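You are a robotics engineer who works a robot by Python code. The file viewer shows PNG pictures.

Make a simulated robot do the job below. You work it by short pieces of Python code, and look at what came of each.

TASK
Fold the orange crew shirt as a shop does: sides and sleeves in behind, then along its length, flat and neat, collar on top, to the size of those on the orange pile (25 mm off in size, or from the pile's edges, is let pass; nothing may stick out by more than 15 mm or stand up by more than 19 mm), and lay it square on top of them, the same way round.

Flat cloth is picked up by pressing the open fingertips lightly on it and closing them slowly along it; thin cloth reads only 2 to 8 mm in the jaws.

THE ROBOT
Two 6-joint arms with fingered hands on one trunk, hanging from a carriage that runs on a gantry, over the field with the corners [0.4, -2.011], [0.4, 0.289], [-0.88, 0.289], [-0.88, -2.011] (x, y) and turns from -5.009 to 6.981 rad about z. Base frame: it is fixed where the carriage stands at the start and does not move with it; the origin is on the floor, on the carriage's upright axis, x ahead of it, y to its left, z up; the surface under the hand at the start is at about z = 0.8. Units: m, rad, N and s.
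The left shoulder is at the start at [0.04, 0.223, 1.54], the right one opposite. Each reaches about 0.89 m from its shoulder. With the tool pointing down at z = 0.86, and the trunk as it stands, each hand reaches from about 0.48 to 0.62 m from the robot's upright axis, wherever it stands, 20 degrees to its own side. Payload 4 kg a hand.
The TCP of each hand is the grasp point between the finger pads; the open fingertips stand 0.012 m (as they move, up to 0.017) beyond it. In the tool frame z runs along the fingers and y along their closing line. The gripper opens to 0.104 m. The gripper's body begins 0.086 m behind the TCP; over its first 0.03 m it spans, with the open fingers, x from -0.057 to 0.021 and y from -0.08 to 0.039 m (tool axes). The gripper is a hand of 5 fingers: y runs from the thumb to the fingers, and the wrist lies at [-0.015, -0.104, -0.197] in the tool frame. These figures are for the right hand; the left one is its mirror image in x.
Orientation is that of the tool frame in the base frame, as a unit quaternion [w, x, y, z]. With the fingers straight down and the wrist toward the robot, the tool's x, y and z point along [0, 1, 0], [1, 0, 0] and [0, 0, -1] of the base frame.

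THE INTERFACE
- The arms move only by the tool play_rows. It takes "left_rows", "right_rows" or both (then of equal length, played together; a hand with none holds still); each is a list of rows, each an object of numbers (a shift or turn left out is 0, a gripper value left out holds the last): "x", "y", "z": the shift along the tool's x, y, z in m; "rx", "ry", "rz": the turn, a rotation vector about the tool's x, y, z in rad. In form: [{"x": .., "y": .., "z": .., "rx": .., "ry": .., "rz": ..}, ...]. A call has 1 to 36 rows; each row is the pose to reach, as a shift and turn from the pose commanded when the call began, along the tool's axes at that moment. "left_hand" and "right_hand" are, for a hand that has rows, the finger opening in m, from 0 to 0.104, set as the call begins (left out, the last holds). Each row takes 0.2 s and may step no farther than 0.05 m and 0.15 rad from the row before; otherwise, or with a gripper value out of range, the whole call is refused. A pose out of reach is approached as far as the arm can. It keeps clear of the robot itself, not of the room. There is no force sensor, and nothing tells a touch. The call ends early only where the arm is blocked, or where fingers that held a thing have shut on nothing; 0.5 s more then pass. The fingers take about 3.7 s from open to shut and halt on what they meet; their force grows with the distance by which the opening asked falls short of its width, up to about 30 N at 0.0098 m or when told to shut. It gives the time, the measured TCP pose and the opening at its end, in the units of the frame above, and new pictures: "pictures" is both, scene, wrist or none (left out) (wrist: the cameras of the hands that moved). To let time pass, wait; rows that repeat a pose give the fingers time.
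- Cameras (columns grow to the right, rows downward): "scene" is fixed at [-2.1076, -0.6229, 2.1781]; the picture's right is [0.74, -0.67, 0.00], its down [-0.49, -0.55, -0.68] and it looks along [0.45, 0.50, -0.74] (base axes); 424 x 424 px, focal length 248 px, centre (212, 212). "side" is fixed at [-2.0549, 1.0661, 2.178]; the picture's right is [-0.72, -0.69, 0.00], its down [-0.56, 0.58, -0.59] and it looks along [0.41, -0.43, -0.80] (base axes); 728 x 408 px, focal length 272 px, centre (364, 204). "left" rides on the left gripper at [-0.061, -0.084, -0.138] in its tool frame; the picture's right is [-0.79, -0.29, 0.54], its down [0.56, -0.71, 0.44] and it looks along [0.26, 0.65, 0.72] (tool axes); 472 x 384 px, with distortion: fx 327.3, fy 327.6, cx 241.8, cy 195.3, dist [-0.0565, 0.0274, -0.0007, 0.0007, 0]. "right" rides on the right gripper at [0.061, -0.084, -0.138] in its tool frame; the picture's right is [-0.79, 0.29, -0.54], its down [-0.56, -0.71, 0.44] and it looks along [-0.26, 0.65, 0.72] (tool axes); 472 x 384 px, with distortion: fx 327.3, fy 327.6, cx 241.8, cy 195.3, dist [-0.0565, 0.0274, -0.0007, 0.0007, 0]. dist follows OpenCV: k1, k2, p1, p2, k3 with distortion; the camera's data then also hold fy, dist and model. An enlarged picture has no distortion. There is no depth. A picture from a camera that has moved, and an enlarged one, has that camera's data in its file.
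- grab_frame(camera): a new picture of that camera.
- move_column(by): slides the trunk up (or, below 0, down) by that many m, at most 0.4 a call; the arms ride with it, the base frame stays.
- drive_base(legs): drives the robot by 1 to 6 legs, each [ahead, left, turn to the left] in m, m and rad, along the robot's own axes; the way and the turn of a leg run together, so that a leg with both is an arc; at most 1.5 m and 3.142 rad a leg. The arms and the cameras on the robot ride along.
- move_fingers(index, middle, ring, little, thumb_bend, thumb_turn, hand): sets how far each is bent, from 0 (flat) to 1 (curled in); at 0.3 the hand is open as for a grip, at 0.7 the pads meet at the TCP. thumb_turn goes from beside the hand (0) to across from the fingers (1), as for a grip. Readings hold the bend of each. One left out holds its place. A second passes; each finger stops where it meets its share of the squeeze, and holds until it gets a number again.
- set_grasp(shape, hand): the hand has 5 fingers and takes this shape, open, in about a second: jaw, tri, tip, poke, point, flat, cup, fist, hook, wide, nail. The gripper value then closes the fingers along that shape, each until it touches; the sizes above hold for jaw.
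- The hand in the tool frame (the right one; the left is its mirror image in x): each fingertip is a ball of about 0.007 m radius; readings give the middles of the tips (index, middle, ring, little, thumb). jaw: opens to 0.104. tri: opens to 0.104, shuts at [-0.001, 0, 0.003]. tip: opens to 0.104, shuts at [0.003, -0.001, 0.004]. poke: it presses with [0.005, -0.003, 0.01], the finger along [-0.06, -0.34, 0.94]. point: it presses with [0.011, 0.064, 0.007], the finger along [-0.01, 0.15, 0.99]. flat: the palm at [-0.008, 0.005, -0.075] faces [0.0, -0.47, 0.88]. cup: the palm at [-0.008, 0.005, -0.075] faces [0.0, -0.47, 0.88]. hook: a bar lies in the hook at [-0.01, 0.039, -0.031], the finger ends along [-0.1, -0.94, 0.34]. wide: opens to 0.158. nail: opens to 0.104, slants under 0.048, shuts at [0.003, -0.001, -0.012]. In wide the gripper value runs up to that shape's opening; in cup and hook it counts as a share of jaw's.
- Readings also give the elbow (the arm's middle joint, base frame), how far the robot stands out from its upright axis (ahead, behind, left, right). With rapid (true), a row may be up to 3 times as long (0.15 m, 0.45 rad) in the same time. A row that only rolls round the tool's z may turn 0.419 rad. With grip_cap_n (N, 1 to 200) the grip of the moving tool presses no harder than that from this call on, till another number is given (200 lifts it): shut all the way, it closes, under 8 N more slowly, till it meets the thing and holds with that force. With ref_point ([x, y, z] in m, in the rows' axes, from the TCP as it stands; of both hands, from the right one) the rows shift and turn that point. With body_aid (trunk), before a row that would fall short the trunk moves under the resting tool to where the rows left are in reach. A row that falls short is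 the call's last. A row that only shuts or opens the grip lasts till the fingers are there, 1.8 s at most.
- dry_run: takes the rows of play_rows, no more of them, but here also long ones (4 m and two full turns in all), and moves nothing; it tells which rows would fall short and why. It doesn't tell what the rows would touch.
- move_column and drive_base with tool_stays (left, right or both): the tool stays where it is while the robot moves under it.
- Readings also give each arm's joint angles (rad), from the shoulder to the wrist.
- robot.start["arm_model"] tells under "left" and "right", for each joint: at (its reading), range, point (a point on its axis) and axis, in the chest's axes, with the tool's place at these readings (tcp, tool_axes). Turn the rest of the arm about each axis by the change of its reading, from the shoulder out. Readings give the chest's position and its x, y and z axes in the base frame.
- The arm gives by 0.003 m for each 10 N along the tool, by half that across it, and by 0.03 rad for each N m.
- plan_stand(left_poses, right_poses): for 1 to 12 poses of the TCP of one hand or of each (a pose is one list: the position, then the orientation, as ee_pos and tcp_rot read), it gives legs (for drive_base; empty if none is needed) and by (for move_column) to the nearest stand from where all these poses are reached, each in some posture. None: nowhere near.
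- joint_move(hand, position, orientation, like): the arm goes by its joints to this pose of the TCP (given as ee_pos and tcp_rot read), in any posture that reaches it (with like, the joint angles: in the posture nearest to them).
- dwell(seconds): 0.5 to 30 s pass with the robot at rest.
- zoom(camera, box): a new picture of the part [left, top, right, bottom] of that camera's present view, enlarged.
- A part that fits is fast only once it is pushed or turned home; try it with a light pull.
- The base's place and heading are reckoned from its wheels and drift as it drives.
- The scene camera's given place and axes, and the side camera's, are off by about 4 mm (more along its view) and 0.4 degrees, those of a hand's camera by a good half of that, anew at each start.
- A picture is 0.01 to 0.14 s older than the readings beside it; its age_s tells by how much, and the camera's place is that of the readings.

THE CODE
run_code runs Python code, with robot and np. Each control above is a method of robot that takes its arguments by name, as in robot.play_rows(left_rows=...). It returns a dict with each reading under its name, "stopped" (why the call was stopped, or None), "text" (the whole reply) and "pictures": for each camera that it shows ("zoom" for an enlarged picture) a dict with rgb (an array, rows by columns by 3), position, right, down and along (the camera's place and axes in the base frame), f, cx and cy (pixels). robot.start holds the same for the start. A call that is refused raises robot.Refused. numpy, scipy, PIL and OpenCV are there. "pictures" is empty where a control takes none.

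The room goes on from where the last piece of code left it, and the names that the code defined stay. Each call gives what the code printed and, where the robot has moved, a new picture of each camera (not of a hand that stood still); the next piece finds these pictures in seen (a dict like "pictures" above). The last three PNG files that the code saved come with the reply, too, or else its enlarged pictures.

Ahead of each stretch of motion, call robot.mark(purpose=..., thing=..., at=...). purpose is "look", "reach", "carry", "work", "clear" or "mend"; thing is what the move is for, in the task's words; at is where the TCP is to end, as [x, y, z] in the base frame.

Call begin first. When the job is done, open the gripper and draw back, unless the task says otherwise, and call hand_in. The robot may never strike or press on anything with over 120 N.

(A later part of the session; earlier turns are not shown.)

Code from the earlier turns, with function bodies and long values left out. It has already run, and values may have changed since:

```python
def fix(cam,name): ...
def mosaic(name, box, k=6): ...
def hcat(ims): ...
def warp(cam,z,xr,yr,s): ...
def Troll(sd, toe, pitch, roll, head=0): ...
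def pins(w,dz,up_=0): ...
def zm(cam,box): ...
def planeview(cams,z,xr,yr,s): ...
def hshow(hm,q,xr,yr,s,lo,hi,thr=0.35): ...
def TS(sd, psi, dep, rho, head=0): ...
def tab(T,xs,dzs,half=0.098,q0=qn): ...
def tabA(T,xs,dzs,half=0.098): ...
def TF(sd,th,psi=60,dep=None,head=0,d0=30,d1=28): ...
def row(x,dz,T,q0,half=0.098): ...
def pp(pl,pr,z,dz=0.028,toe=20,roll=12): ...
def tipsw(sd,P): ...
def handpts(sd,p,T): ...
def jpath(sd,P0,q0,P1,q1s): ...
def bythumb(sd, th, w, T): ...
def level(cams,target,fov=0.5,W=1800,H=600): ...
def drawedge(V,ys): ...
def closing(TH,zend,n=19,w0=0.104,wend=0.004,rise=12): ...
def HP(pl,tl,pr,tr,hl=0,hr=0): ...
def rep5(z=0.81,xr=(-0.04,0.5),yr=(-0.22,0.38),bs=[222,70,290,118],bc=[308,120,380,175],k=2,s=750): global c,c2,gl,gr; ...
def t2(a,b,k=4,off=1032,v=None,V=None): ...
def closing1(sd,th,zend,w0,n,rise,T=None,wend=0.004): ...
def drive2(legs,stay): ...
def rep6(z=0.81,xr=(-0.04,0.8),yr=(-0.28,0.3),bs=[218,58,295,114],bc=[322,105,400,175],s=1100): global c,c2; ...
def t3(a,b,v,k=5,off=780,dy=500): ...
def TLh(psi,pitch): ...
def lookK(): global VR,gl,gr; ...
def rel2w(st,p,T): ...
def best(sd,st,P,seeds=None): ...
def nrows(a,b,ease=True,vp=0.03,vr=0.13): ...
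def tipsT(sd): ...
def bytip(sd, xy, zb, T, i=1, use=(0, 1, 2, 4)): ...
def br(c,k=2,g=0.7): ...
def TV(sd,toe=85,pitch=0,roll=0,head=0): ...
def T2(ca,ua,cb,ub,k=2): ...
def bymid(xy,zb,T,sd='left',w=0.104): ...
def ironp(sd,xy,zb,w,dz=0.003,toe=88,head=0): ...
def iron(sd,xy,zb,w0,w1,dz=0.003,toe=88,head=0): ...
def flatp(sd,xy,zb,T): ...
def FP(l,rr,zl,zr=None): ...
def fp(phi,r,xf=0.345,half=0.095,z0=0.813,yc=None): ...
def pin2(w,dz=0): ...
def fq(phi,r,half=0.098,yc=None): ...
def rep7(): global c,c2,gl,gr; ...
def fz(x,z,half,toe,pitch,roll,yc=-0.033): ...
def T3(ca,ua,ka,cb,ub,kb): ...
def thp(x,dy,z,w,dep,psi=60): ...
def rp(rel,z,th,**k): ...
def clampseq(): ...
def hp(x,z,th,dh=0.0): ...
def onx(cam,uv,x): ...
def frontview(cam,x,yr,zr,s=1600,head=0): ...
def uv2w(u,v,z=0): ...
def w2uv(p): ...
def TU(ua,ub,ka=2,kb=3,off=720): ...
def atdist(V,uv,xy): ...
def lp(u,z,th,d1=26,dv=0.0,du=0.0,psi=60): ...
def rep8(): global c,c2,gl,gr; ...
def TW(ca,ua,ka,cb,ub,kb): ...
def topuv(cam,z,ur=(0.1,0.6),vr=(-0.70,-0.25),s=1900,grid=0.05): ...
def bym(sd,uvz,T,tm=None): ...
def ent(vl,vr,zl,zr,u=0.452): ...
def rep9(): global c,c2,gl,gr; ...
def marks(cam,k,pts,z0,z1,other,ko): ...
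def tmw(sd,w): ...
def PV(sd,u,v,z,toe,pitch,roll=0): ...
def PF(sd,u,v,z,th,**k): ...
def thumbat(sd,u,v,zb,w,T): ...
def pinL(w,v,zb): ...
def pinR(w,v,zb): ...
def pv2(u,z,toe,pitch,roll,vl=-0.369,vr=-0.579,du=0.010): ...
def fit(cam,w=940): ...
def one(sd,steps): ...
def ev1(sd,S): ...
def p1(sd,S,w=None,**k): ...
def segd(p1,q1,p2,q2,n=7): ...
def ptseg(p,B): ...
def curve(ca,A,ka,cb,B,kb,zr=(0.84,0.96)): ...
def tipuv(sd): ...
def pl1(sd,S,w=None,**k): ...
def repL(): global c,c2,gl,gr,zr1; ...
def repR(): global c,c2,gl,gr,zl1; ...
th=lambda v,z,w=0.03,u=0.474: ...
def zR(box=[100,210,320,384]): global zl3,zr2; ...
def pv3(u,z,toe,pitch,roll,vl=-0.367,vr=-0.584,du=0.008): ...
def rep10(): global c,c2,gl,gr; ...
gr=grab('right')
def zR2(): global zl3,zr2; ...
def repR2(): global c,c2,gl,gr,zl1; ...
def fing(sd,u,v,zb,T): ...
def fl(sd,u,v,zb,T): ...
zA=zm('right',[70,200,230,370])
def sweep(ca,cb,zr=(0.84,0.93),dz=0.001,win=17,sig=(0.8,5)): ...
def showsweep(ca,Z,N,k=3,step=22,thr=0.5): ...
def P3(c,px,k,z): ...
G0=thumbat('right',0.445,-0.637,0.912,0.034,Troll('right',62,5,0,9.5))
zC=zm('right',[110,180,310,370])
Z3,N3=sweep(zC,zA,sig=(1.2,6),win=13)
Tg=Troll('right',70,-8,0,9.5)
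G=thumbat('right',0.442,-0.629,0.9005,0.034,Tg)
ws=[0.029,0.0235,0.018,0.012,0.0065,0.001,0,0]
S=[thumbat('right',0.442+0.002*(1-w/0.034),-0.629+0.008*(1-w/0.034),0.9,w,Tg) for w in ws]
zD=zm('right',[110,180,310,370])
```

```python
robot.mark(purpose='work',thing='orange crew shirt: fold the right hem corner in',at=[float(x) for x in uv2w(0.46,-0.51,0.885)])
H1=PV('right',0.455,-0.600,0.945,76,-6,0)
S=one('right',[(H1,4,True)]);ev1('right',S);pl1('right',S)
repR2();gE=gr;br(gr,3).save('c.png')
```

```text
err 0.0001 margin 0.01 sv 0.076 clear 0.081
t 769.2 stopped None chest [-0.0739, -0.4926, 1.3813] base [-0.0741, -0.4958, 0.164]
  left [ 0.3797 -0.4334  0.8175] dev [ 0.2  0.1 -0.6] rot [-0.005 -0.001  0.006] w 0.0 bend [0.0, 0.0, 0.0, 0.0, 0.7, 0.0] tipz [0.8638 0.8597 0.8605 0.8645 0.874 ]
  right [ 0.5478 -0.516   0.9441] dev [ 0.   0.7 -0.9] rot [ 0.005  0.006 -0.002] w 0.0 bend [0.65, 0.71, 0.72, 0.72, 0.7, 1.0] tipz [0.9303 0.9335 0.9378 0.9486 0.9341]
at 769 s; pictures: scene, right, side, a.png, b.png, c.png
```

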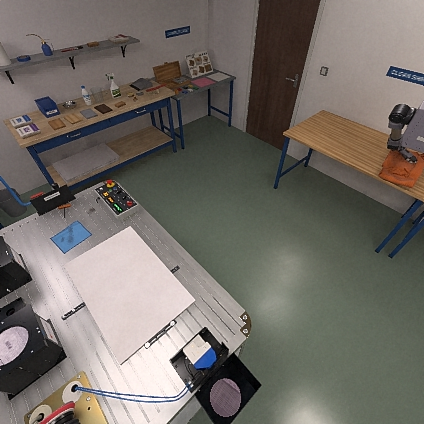

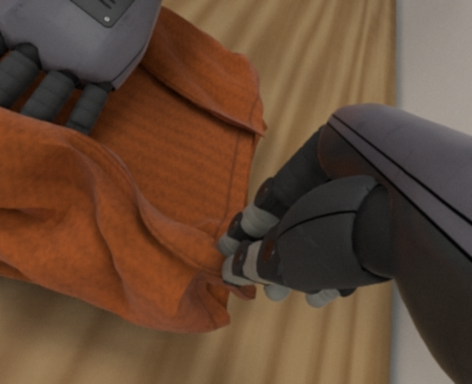

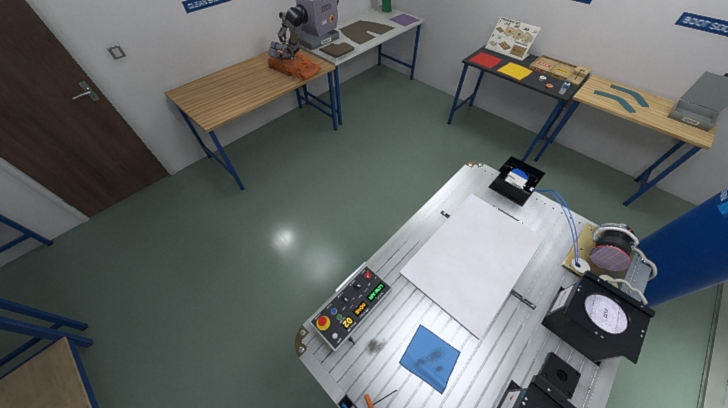

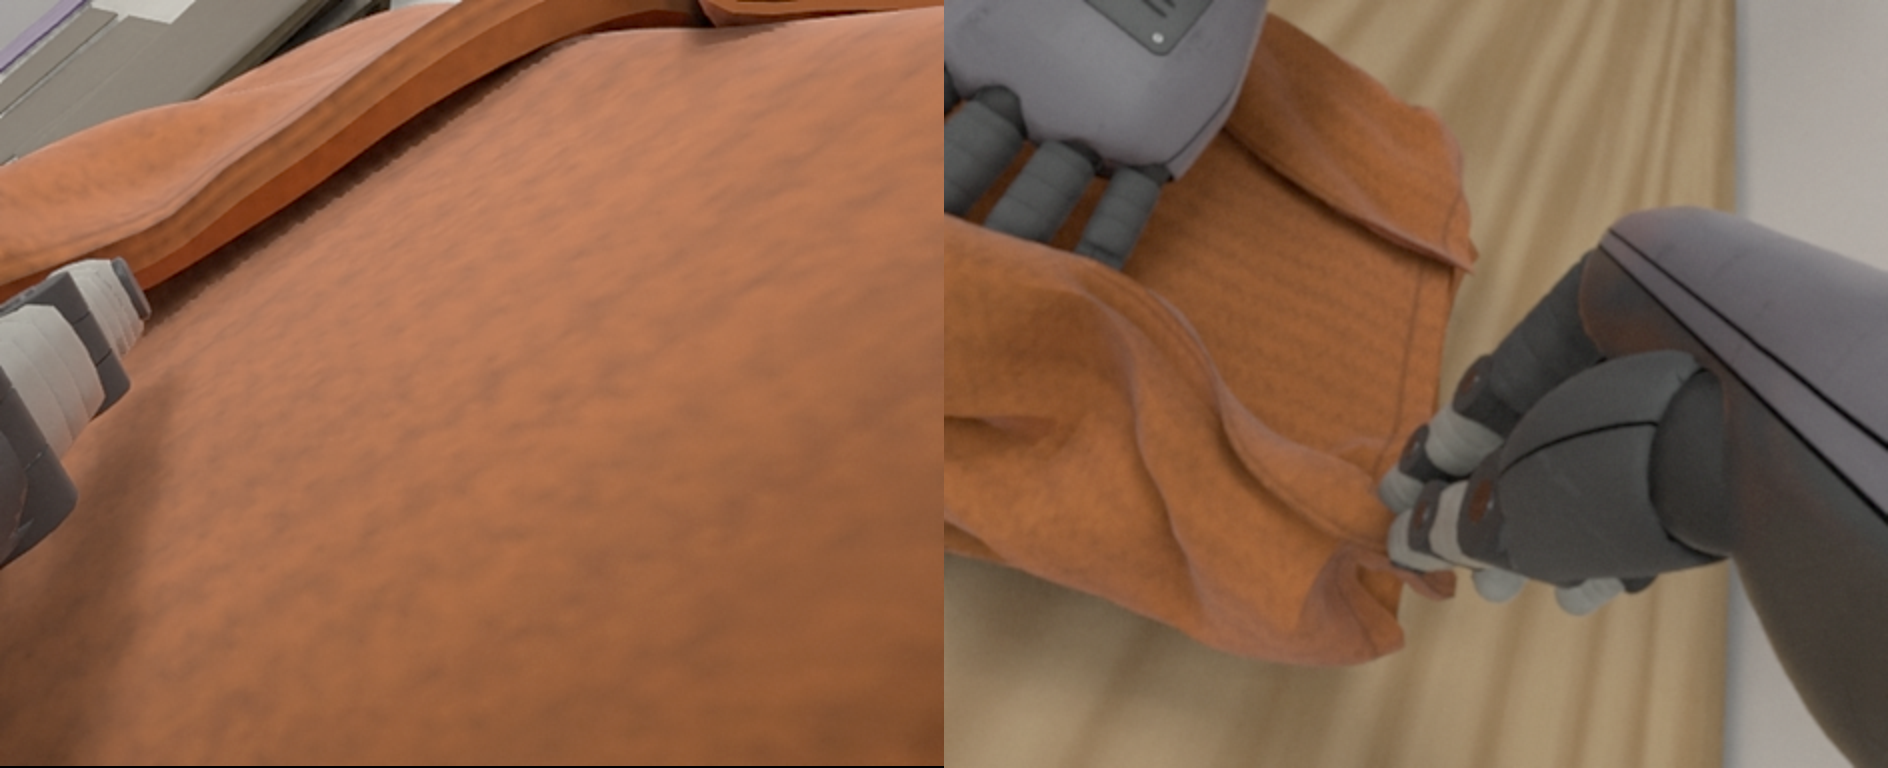

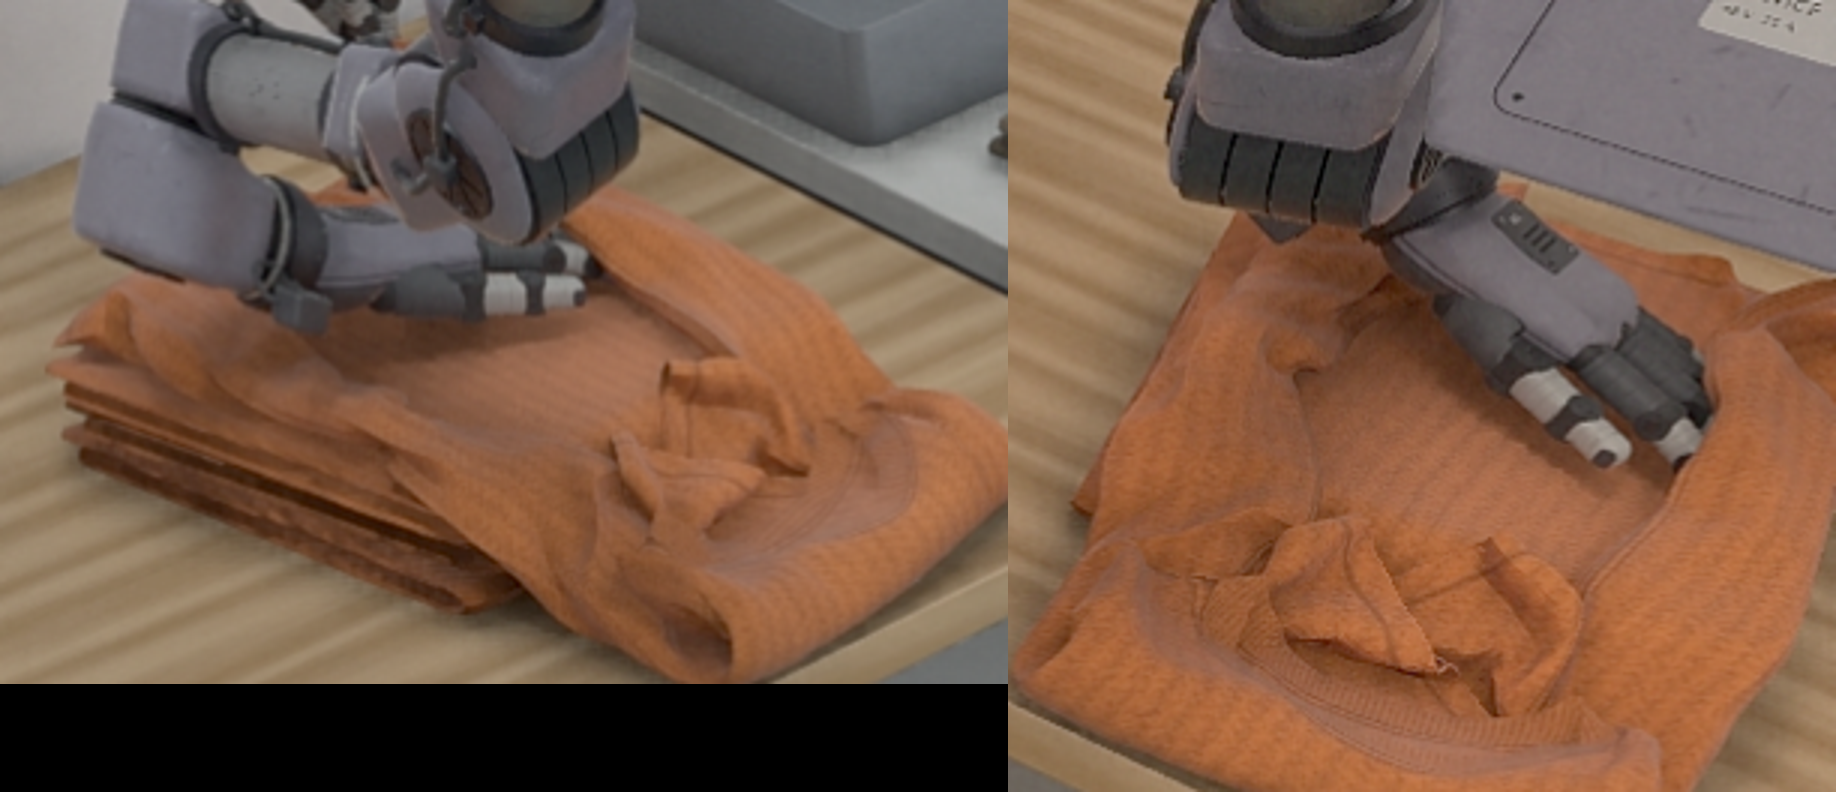

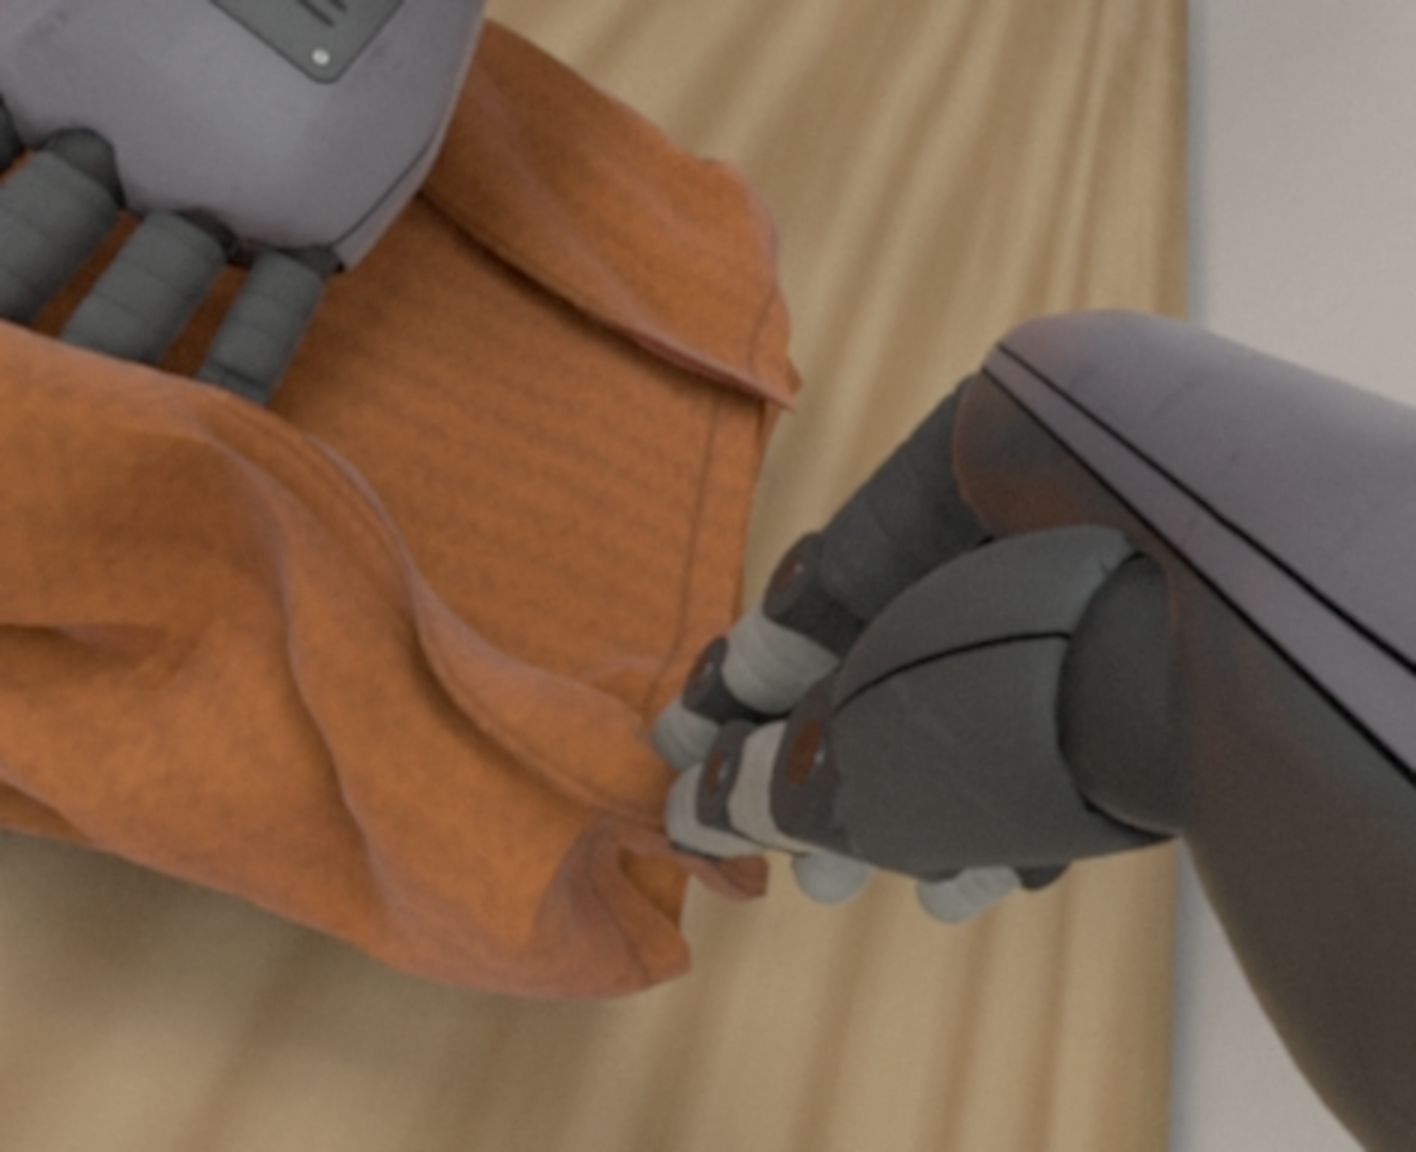

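```python
H2=PV('right',0.461,-0.560,0.957,84,-7,0);H3=PV('right',0.463,-0.520,0.932,88,-8,0)
S=one('right',[(H2,4,False),(H3,4,True)]);ev1('right',S);pl1('right',S)
repR2();gF=gr;br(gr,3).save('c.png')
```

```text
err 0.0000 margin 0.01 sv 0.052 clear 0.046
t 771.6 stopped None chest [-0.0739, -0.4927, 1.3813] base [-0.0741, -0.4958, 0.162]
  left [ 0.3795 -0.4337  0.8172] dev [ 0.  -0.2 -0.9] rot [-0.003 -0.001  0.006] w 0.0 bend [0.0, 0.0, 0.0, 0.0, 0.7, 0.0] tipz [0.8633 0.8602 0.8601 0.864  0.8737]
  right [ 0.5431 -0.4363  0.9316] dev [ 0.6  0.2 -0.4] rot [ 0.005 -0.001 -0.002] w 0.0 bend [0.65, 0.71, 0.72, 0.72, 0.7, 1.0] tipz [0.9175 0.921  0.9255 0.9363 0.9217]
at 772 s; pictures: scene, right, side, a.png, b.png, c.png
```

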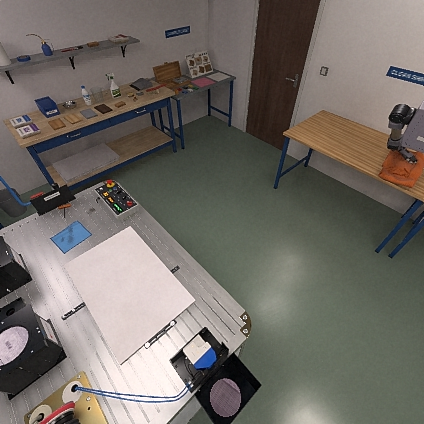

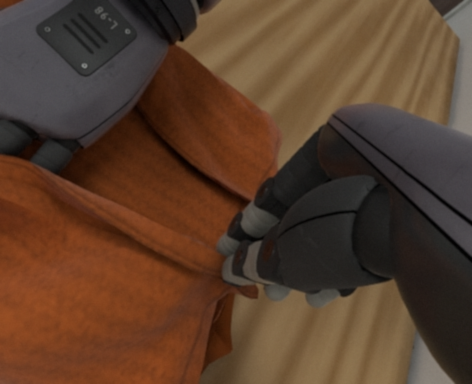

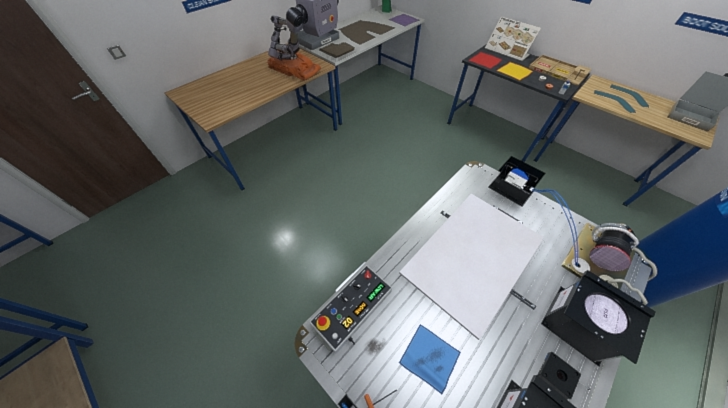

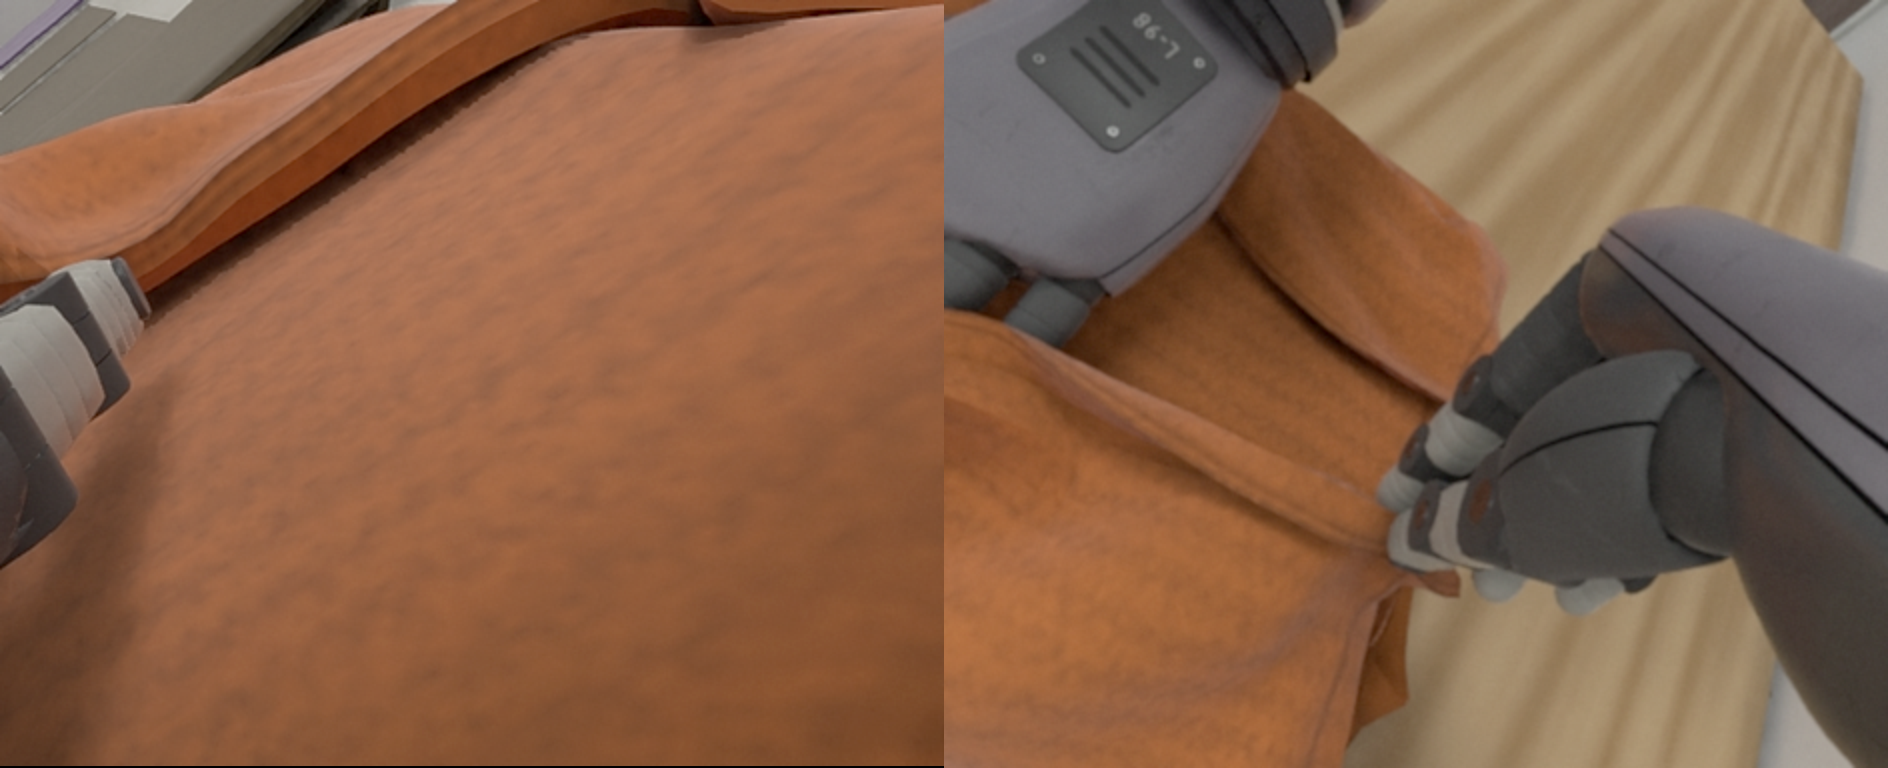

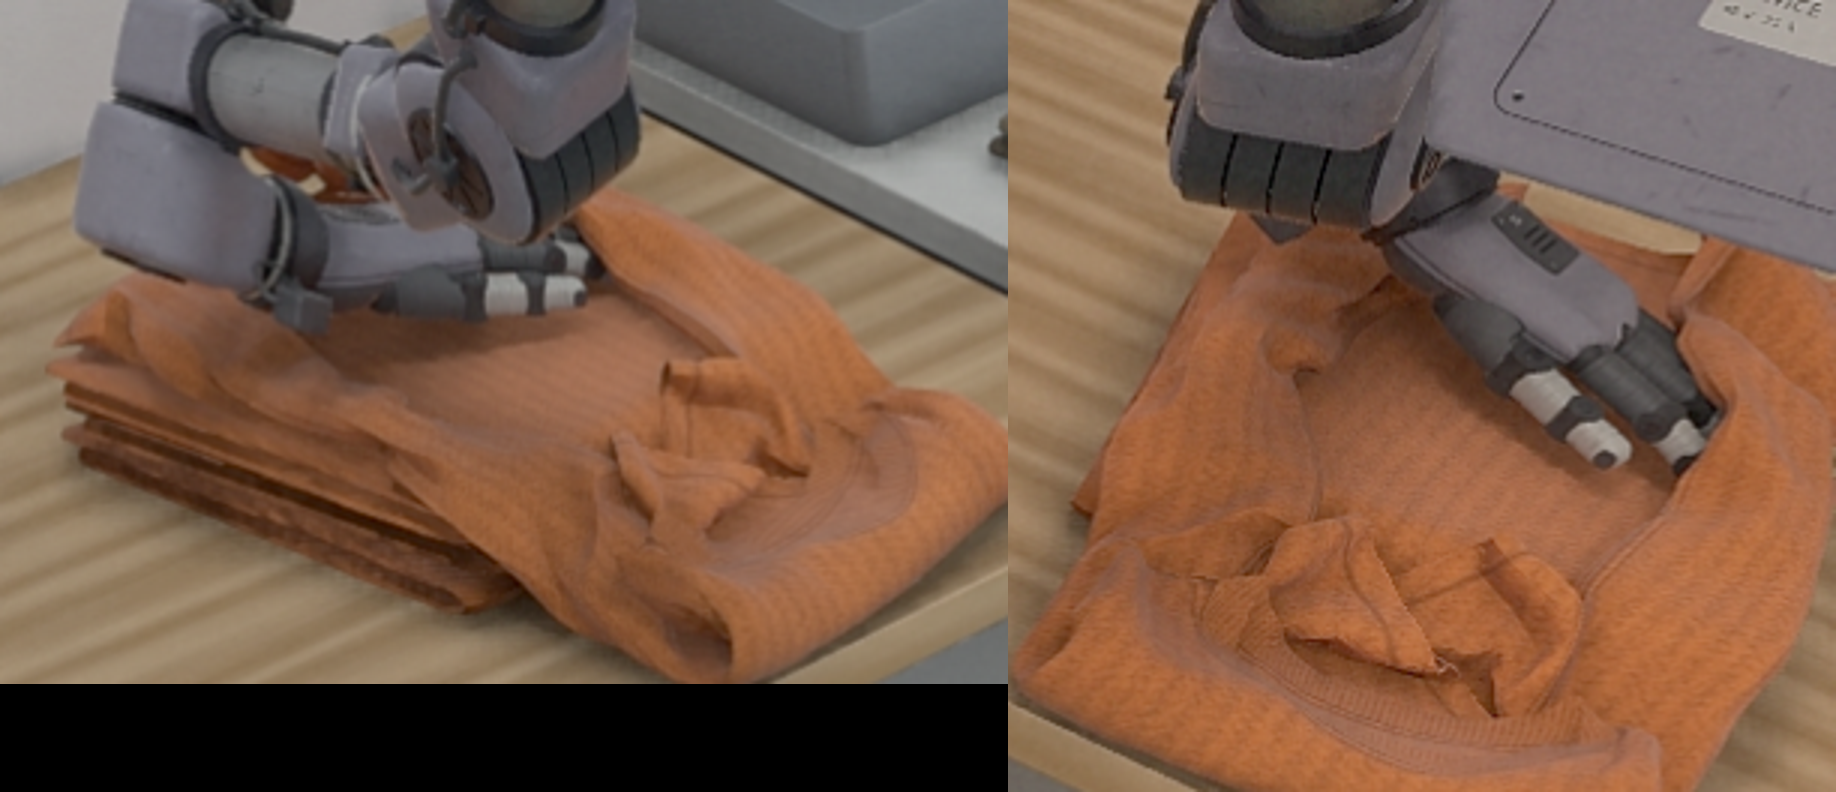

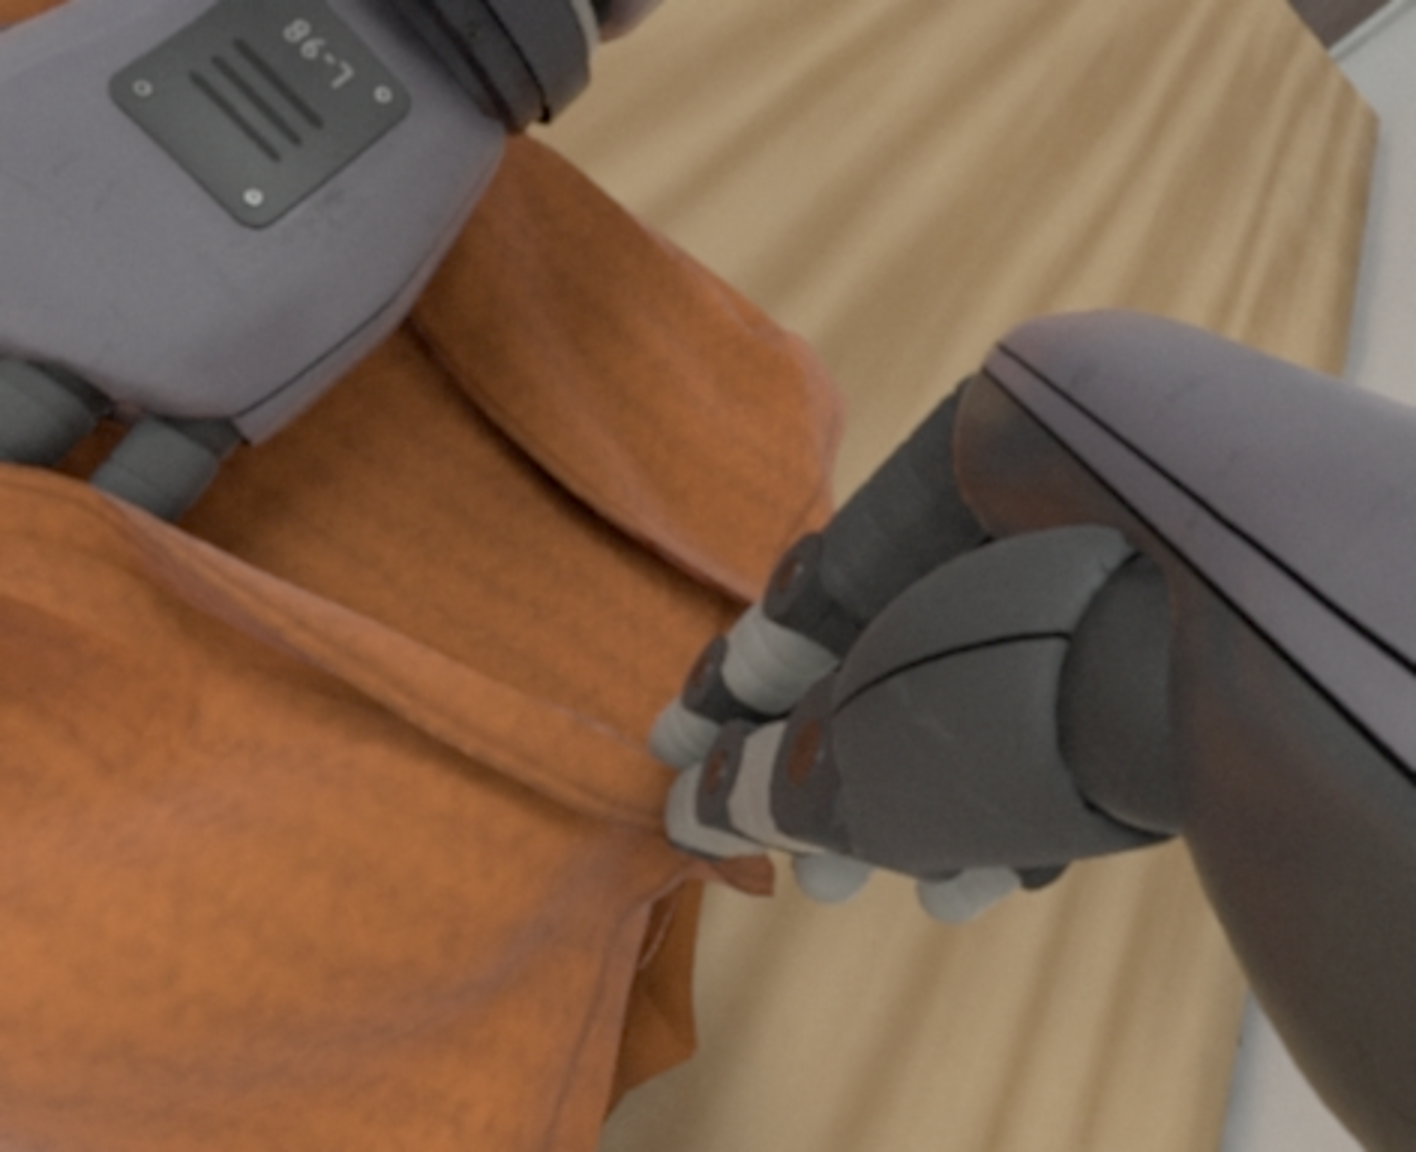

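```python
c=fix(mosaic('side',[264,42,320,80]),'side');c2=fix(mosaic('scene',[378,138,424,182]),'scene')
hcat([topuv(c,0.885,ur=(0.05,0.55),vr=(-0.70,-0.42),s=1900),topuv(c2,0.87,ur=(0.05,0.55),vr=(-0.70,-0.42),s=1900),topuv(gF,0.90,ur=(0.05,0.55),vr=(-0.70,-0.42),s=1900)]).save('a.png')
print(w2uv(c['position']),w2uv(c2['position']))
```

```text
[-1.85    1.3925  2.1781] [-2.1828 -0.2677  2.176 ]
at 772 s; pictures: a.png
```

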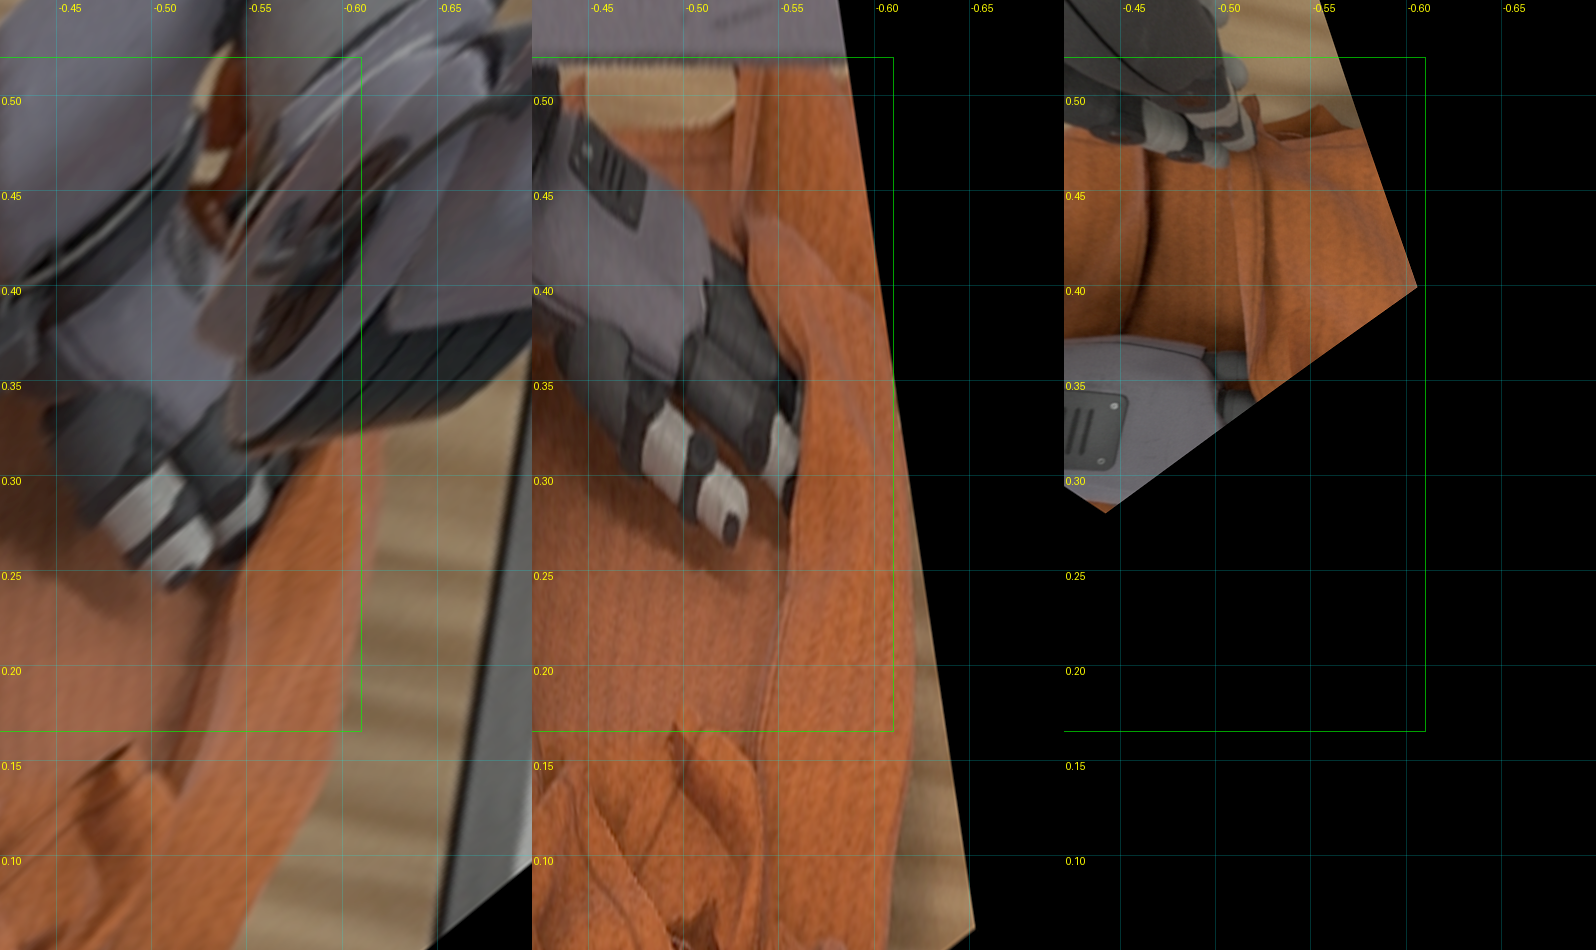

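```python
H4=PV('right',0.474,-0.503,0.903,90,-8,0)
S=one('right',[(H4,5,True)]);ev1('right',S);pl1('right',S)
repR2();gG=gr
hcat([topuv(c,0.885,ur=(0.05,0.55),vr=(-0.70,-0.42),s=1900),topuv(c2,0.87,ur=(0.05,0.55),vr=(-0.70,-0.42),s=1900),topuv(gG,0.885,ur=(0.05,0.55),vr=(-0.70,-0.42),s=1900)]).save('c.png')
```

```text
err 0.0196 margin 0.01 sv 0.010 clear 0.041
Traceback (most recent call last):
  File "code312", line 2, in <module>
    S=one('right',[(H4,5,True)]);ev1('right',S);pl1('right',S)
                                                ~~~^^^^^^^^^^^
  File "code241", line 19, in pl1
    return play(**{'L' if sd=='left' else 'R':S},**k)
  File "code40", line 9, in play
    if 'fall short' in d:raise RuntimeError(d)
                         ^^^^^^^^^^^^^^^^^^^^^
RuntimeError: right hand would fall short: row 4, 5 (row 4: the arm is stretched; short by 0.008 m and 0.0 rad; the last pose is in reach with the trunk moved by -0.05 m; with body_aid the robot looks for a place from which the rows are in reach)
right fingertips at the last pose, as now bent (base frame): [[0.543, -0.412, 0.895], [0.56, -0.415, 0.898], [0.576, -0.414, 0.902], [0.593, -0.408, 0.914], [0.553, -0.42, 0.899]]
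at 772 s; pictures: scene, side
```

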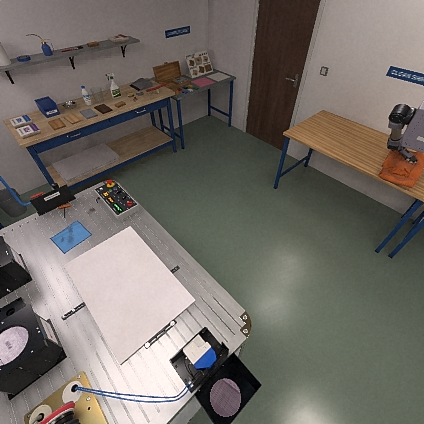

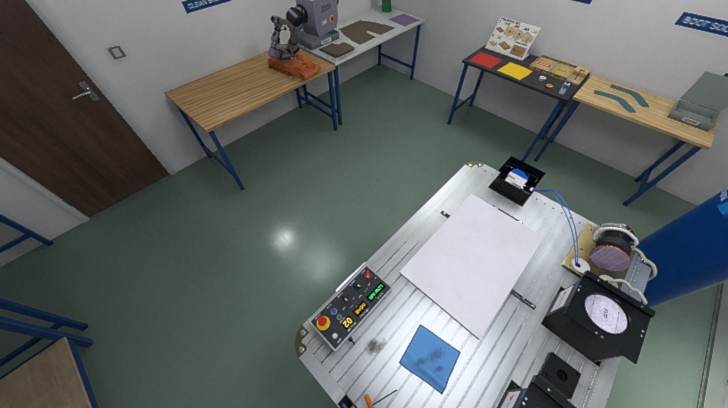

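```python
for toe,pt,ro in ((84,-8,-10),(80,-8,-8),(84,-8,-14)):
    H4=PV('right',0.474,-0.503,0.903,toe,pt,ro);H5=PV('right',0.474,-0.500,0.885,toe,pt,ro)
    ev1('right',one('right',[(H4,5,True),(H5,2,True)]))
H4=PV('right',0.474,-0.503,0.903,83,-8,-12)
S=one('right',[(H4,5,True)]);ev1('right',S);pl1('right',S)
repR2();gG=gr
hcat([topuv(c,0.885,ur=(0.05,0.55),vr=(-0.70,-0.42),s=1900),topuv(c2,0.87,ur=(0.05,0.55),vr=(-0.70,-0.42),s=1900),topuv(gG,0.885,ur=(0.05,0.55),vr=(-0.70,-0.42),s=1900)]).save('c.png')
```

```text
err 0.0000 margin 0.01 sv 0.055 clear 0.039
err 0.0000 margin 0.01 sv 0.054 clear 0.041
err 0.0000 margin 0.00 sv 0.058 clear 0.036
err 0.0000 margin 0.01 sv 0.057 clear 0.042
t 773.1 stopped None chest [-0.074, -0.4926, 1.3814] base [-0.0741, -0.4958, 0.164]
  left [ 0.3795 -0.4334  0.8174] dev [ 0.   0.1 -0.7] rot [-0.003 -0.001  0.006] w 0.0 bend [0.0, 0.0, 0.0, 0.0, 0.7, 0.0] tipz [0.8635 0.8597 0.8603 0.8642 0.8739]
  right [ 0.5509 -0.4171  0.902 ] dev [ 0.4  0.8 -1. ] rot [ 0.003 -0.001 -0.004] w 0.0 bend [0.65, 0.71, 0.72, 0.72, 0.7, 1.0] tipz [0.8866 0.8935 0.9012 0.9152 0.8926]
at 773 s; pictures: scene, right, side, a.png, b.png, c.png
```

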